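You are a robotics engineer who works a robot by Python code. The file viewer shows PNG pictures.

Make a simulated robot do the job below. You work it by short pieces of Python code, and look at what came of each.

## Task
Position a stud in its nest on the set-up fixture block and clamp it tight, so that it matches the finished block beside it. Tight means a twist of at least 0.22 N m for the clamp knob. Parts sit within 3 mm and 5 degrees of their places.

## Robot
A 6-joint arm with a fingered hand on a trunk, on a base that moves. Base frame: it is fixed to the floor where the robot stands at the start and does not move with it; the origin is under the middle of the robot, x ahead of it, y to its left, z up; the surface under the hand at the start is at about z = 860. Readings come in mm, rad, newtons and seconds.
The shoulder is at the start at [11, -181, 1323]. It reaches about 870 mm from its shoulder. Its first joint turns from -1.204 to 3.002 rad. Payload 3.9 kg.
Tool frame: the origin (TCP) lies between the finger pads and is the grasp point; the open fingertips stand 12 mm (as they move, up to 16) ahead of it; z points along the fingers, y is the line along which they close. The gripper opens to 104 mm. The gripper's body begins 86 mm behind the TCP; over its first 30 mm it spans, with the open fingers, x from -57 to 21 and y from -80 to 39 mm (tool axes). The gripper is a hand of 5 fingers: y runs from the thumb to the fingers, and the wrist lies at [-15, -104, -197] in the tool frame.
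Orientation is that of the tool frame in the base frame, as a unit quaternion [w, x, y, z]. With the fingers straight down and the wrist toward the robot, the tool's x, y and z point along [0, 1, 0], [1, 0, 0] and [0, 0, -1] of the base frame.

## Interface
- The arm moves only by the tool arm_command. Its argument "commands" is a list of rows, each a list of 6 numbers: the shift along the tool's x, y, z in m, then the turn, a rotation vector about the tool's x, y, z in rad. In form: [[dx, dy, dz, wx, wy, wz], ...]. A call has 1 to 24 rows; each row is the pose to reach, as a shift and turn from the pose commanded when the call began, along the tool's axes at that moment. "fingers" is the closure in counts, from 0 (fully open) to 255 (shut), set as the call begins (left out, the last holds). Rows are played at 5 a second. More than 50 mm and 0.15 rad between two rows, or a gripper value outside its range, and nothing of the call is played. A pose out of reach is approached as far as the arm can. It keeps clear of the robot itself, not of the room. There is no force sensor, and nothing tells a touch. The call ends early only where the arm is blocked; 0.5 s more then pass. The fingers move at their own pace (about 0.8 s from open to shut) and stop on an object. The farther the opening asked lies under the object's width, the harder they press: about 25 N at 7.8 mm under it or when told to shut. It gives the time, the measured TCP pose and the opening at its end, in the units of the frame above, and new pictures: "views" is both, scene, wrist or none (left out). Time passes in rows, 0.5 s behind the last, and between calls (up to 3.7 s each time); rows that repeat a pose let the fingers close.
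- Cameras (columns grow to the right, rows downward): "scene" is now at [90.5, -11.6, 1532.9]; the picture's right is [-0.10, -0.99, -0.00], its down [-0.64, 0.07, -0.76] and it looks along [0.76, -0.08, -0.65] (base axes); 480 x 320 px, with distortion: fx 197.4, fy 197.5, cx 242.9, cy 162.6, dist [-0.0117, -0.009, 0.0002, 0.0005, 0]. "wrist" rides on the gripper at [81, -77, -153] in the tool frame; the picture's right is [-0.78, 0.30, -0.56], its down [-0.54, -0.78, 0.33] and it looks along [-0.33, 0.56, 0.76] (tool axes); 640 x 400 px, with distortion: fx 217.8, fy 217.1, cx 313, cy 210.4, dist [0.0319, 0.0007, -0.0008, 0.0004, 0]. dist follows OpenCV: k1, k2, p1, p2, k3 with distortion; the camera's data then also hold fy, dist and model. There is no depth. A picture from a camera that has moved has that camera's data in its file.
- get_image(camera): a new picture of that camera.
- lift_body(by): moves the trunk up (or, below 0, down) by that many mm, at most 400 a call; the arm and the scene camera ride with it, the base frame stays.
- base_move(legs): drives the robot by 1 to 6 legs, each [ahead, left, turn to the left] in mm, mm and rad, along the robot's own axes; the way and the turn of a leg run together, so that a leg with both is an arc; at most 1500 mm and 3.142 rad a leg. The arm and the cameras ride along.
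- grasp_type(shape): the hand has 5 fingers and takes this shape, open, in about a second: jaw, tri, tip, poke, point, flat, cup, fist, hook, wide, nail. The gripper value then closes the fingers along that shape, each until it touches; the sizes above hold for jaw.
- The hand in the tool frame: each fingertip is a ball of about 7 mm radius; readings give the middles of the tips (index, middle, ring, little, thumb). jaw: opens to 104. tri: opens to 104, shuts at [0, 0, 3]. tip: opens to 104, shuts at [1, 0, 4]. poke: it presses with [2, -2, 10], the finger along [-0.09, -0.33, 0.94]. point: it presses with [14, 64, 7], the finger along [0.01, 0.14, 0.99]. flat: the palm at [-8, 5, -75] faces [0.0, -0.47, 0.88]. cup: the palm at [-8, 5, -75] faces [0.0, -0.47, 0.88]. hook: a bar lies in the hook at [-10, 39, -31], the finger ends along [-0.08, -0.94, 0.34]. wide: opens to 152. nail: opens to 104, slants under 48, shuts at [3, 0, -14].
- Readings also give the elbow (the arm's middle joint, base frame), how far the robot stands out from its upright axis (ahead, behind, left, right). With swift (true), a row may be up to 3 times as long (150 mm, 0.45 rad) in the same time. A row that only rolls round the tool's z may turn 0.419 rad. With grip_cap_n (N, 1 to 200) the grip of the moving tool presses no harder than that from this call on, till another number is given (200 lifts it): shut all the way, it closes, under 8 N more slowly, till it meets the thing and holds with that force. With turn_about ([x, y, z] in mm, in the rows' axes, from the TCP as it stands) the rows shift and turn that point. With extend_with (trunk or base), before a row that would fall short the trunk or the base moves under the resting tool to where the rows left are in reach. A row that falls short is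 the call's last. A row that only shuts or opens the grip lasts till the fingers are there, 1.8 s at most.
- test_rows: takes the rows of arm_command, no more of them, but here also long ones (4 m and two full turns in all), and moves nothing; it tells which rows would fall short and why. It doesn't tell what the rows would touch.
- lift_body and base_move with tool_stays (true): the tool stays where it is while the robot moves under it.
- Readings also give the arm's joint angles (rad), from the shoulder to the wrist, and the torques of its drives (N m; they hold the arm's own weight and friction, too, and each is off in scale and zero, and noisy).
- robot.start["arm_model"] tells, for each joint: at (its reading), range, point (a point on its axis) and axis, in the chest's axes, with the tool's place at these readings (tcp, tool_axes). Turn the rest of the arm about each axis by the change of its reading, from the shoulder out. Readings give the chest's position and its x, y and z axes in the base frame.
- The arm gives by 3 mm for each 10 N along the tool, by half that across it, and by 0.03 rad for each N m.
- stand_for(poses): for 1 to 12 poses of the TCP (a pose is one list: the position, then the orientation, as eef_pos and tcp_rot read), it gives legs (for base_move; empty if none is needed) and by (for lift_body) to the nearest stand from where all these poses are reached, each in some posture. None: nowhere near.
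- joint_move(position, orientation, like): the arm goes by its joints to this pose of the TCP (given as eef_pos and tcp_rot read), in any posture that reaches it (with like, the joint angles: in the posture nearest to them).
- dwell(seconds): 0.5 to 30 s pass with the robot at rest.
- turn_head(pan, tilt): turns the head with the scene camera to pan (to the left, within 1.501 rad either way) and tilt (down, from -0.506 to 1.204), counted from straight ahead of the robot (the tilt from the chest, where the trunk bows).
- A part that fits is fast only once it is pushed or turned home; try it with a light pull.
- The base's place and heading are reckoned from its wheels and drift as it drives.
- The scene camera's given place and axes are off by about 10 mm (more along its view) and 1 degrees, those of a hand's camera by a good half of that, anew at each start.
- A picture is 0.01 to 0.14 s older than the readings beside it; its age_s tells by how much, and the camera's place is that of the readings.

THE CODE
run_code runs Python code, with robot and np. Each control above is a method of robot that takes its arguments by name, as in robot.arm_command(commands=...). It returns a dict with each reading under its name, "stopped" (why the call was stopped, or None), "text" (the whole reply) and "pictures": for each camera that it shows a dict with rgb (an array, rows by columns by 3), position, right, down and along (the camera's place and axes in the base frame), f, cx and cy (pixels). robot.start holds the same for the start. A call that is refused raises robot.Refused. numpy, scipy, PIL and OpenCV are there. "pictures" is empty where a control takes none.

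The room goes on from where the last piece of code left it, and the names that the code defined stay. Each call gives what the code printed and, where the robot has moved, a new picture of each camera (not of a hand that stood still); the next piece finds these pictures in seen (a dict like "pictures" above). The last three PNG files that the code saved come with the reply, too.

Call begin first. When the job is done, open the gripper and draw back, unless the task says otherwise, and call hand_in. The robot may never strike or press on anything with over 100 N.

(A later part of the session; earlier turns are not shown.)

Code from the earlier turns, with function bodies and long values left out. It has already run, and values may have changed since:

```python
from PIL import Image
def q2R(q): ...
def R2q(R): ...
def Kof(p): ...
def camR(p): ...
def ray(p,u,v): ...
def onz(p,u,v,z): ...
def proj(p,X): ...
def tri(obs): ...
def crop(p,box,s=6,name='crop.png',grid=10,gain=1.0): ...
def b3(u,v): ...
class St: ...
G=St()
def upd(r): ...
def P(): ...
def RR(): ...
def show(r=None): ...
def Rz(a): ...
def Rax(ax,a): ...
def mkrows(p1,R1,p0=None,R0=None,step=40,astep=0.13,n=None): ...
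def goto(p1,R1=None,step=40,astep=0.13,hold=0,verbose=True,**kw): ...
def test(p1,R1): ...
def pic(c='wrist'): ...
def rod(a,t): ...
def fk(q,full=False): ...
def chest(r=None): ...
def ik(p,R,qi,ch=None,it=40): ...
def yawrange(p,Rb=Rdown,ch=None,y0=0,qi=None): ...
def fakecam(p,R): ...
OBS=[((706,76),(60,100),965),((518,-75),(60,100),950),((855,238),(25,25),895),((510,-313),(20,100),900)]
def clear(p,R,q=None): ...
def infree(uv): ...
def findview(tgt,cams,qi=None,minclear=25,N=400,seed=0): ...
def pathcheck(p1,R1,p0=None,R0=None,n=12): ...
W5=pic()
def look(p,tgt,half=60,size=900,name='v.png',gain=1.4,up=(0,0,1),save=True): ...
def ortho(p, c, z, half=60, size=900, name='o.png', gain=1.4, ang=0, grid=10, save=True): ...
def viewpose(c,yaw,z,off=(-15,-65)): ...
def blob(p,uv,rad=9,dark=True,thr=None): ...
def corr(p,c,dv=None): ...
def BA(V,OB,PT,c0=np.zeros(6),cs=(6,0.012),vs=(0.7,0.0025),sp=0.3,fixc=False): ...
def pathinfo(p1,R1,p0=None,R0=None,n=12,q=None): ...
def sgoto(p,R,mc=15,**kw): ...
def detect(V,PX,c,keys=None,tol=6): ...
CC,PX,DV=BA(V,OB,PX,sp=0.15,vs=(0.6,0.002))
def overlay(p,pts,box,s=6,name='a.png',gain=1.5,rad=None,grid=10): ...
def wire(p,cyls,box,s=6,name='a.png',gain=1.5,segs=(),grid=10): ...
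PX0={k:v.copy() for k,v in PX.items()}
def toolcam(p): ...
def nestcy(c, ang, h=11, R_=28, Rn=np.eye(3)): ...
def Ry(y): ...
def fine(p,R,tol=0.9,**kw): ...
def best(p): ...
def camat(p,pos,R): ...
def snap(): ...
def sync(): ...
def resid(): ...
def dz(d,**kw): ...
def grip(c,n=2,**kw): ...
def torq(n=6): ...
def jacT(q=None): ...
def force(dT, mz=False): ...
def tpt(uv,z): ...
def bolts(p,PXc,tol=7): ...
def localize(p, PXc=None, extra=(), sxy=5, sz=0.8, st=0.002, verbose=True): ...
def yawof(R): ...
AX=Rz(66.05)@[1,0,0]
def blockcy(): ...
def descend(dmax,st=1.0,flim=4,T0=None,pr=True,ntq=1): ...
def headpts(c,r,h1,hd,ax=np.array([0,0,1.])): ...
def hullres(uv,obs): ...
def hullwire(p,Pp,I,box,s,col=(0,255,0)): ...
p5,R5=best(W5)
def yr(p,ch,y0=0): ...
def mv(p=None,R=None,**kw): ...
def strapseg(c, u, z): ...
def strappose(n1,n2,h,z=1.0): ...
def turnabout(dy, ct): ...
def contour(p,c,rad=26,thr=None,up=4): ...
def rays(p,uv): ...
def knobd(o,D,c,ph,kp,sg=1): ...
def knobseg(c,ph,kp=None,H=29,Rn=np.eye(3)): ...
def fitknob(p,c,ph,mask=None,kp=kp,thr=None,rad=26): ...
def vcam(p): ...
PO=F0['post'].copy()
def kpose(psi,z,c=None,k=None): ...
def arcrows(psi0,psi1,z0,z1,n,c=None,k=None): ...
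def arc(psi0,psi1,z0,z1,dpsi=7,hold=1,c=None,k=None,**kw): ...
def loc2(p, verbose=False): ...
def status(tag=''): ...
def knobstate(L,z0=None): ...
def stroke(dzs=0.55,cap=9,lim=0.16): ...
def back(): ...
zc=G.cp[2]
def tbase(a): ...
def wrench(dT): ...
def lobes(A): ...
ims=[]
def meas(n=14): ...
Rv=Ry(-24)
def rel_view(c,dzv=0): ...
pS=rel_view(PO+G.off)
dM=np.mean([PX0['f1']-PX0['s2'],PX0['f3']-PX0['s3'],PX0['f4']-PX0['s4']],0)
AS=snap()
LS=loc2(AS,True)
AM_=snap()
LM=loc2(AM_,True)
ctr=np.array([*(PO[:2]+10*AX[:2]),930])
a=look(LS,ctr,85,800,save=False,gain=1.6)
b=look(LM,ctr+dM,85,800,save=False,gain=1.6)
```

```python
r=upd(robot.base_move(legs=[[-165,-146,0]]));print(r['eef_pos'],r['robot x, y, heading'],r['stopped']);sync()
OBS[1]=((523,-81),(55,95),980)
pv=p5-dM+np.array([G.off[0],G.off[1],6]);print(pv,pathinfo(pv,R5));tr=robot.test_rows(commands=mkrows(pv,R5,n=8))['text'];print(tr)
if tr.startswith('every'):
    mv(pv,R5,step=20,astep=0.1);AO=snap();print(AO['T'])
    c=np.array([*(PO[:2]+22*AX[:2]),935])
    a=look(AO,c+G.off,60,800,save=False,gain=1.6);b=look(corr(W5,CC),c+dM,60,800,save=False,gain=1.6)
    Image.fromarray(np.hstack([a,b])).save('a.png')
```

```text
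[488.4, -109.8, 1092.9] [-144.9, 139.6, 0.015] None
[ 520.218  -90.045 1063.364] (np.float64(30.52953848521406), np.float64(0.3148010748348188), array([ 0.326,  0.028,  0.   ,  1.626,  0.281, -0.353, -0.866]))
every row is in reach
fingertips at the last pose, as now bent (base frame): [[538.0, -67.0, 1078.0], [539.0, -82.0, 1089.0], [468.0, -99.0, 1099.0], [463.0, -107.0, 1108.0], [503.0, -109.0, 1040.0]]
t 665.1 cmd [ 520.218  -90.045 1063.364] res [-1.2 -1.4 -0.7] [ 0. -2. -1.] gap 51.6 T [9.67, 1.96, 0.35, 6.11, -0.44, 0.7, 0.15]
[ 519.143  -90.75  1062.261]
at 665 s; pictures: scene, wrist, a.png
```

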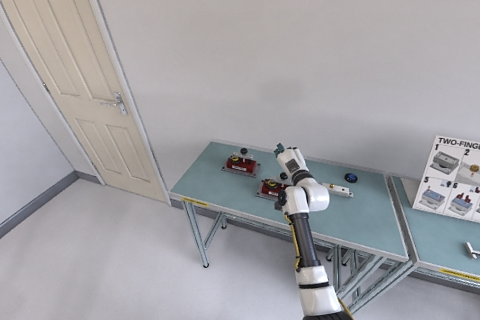

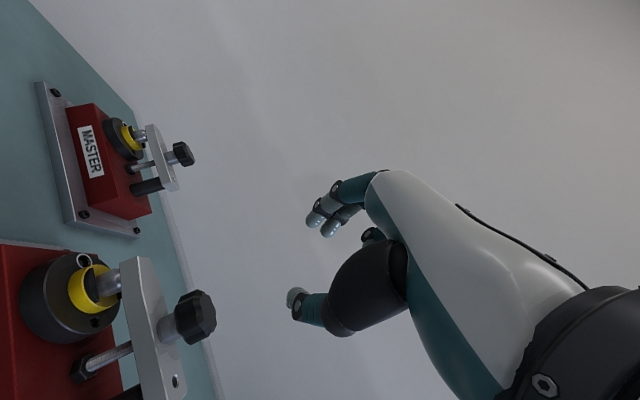

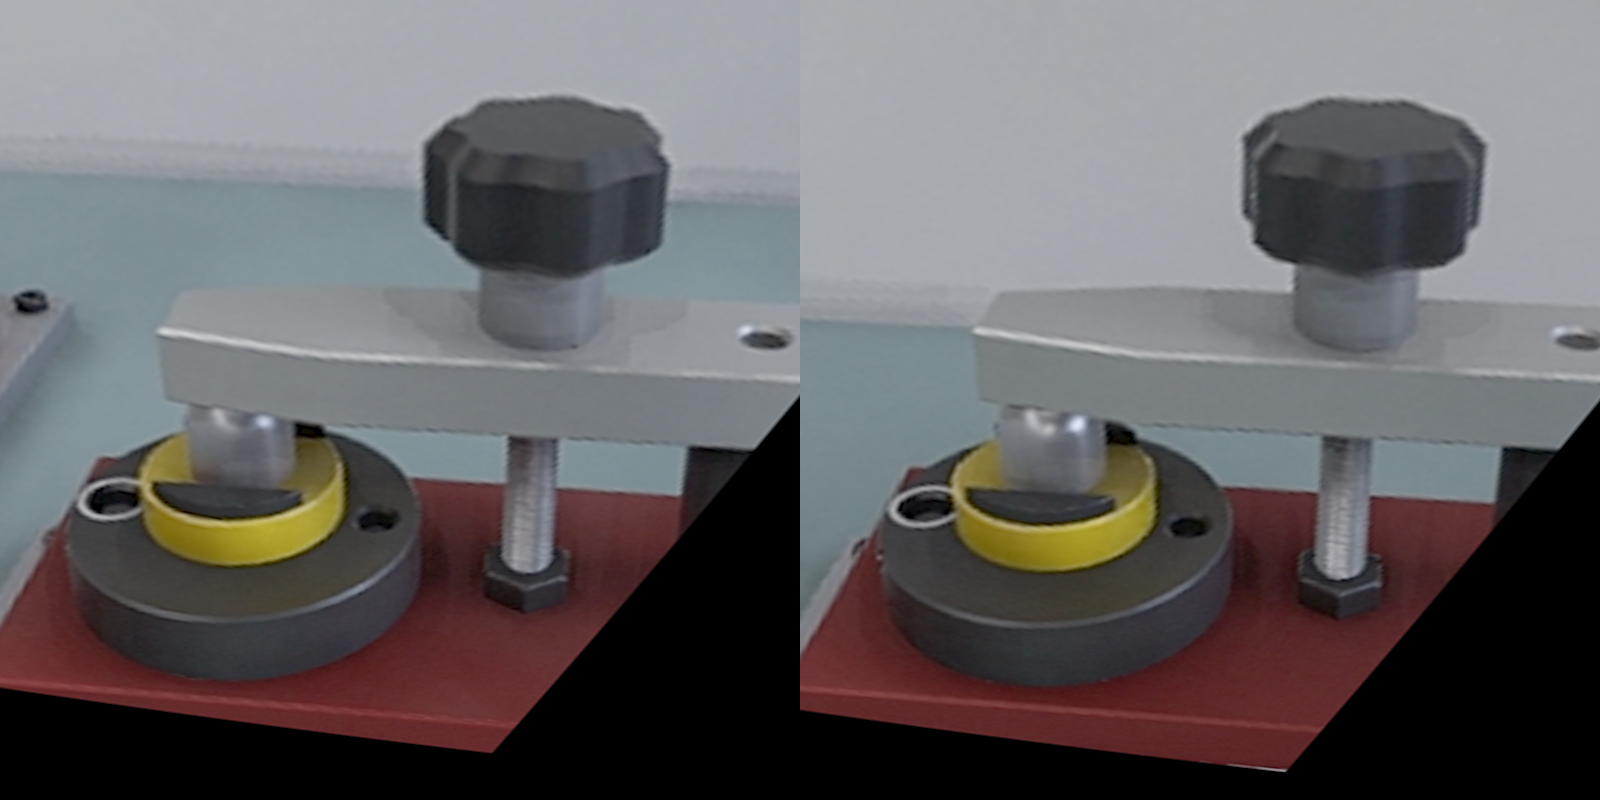

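```python
mv(G.cp+[0,0,70],step=30,fingers=0)
mv([440,-200,1160],Ry(0),step=30,astep=0.1)
A=snap();Sf=pic('scene');crop(Sf,(160,120,480,300),4,'a.png',grid=0);print(G.last['finger_gap'])
```

```text
t 666.1 cmd [ 520.218  -90.045 1133.364] res [-0.2 -2.2 -0.5] [ 1. -0.  0.] gap 99.0 T [9.68, 2.09, -0.16, 6.2, -0.47, 0.81, 0.16]
t 669.2 cmd [ 440. -200. 1160.] res [-1.1 -0.6  0.9] [ 4.  4. -3.] gap 98.9 T [11.75, 5.1, 0.05, 4.68, -0.38, 0.5, 0.18]
98.9
at 669 s; pictures: scene, wrist, a.png
```

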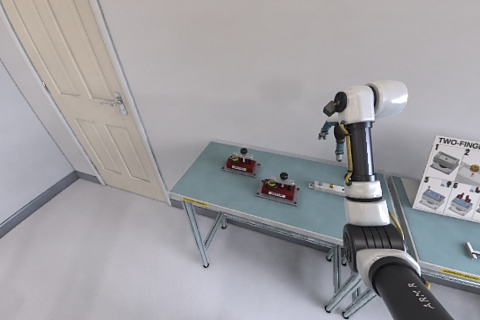

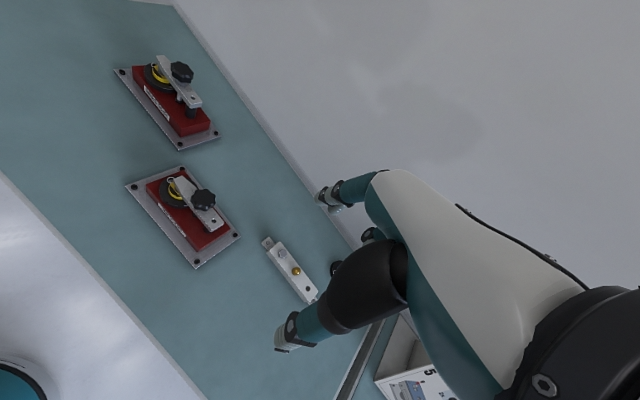

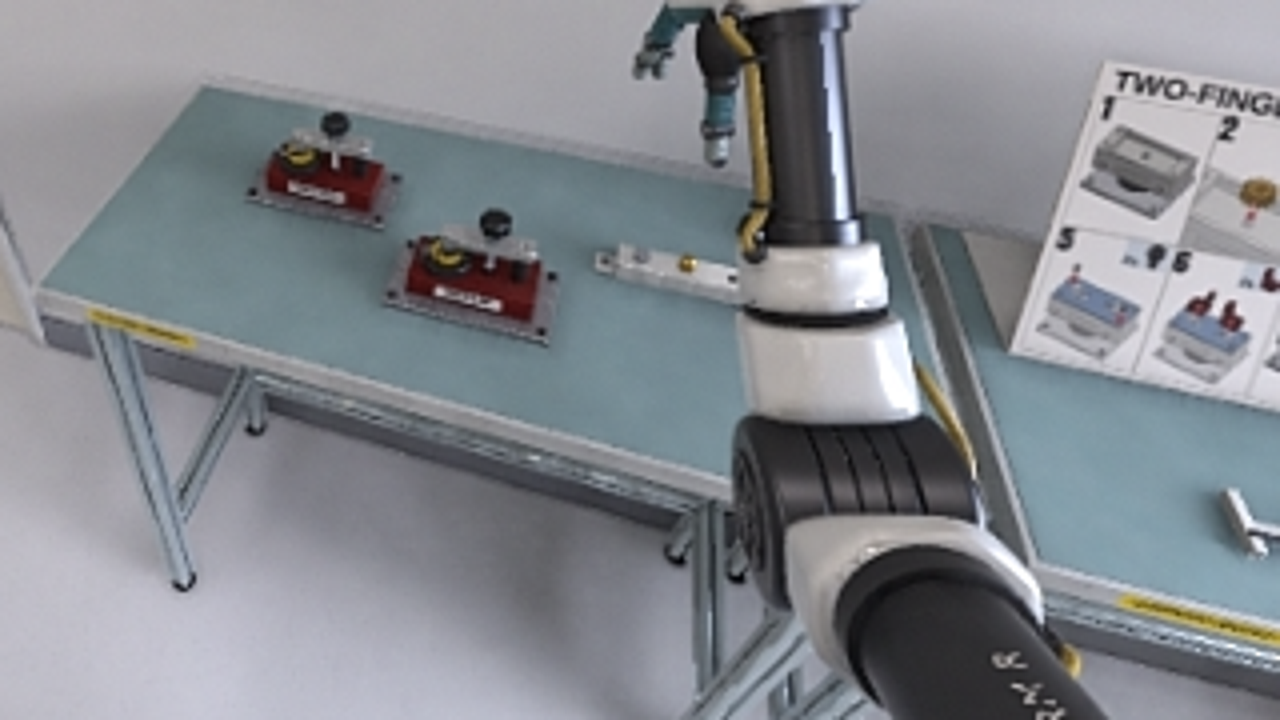

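Request:
hand_in()

```text
Handed in.
```

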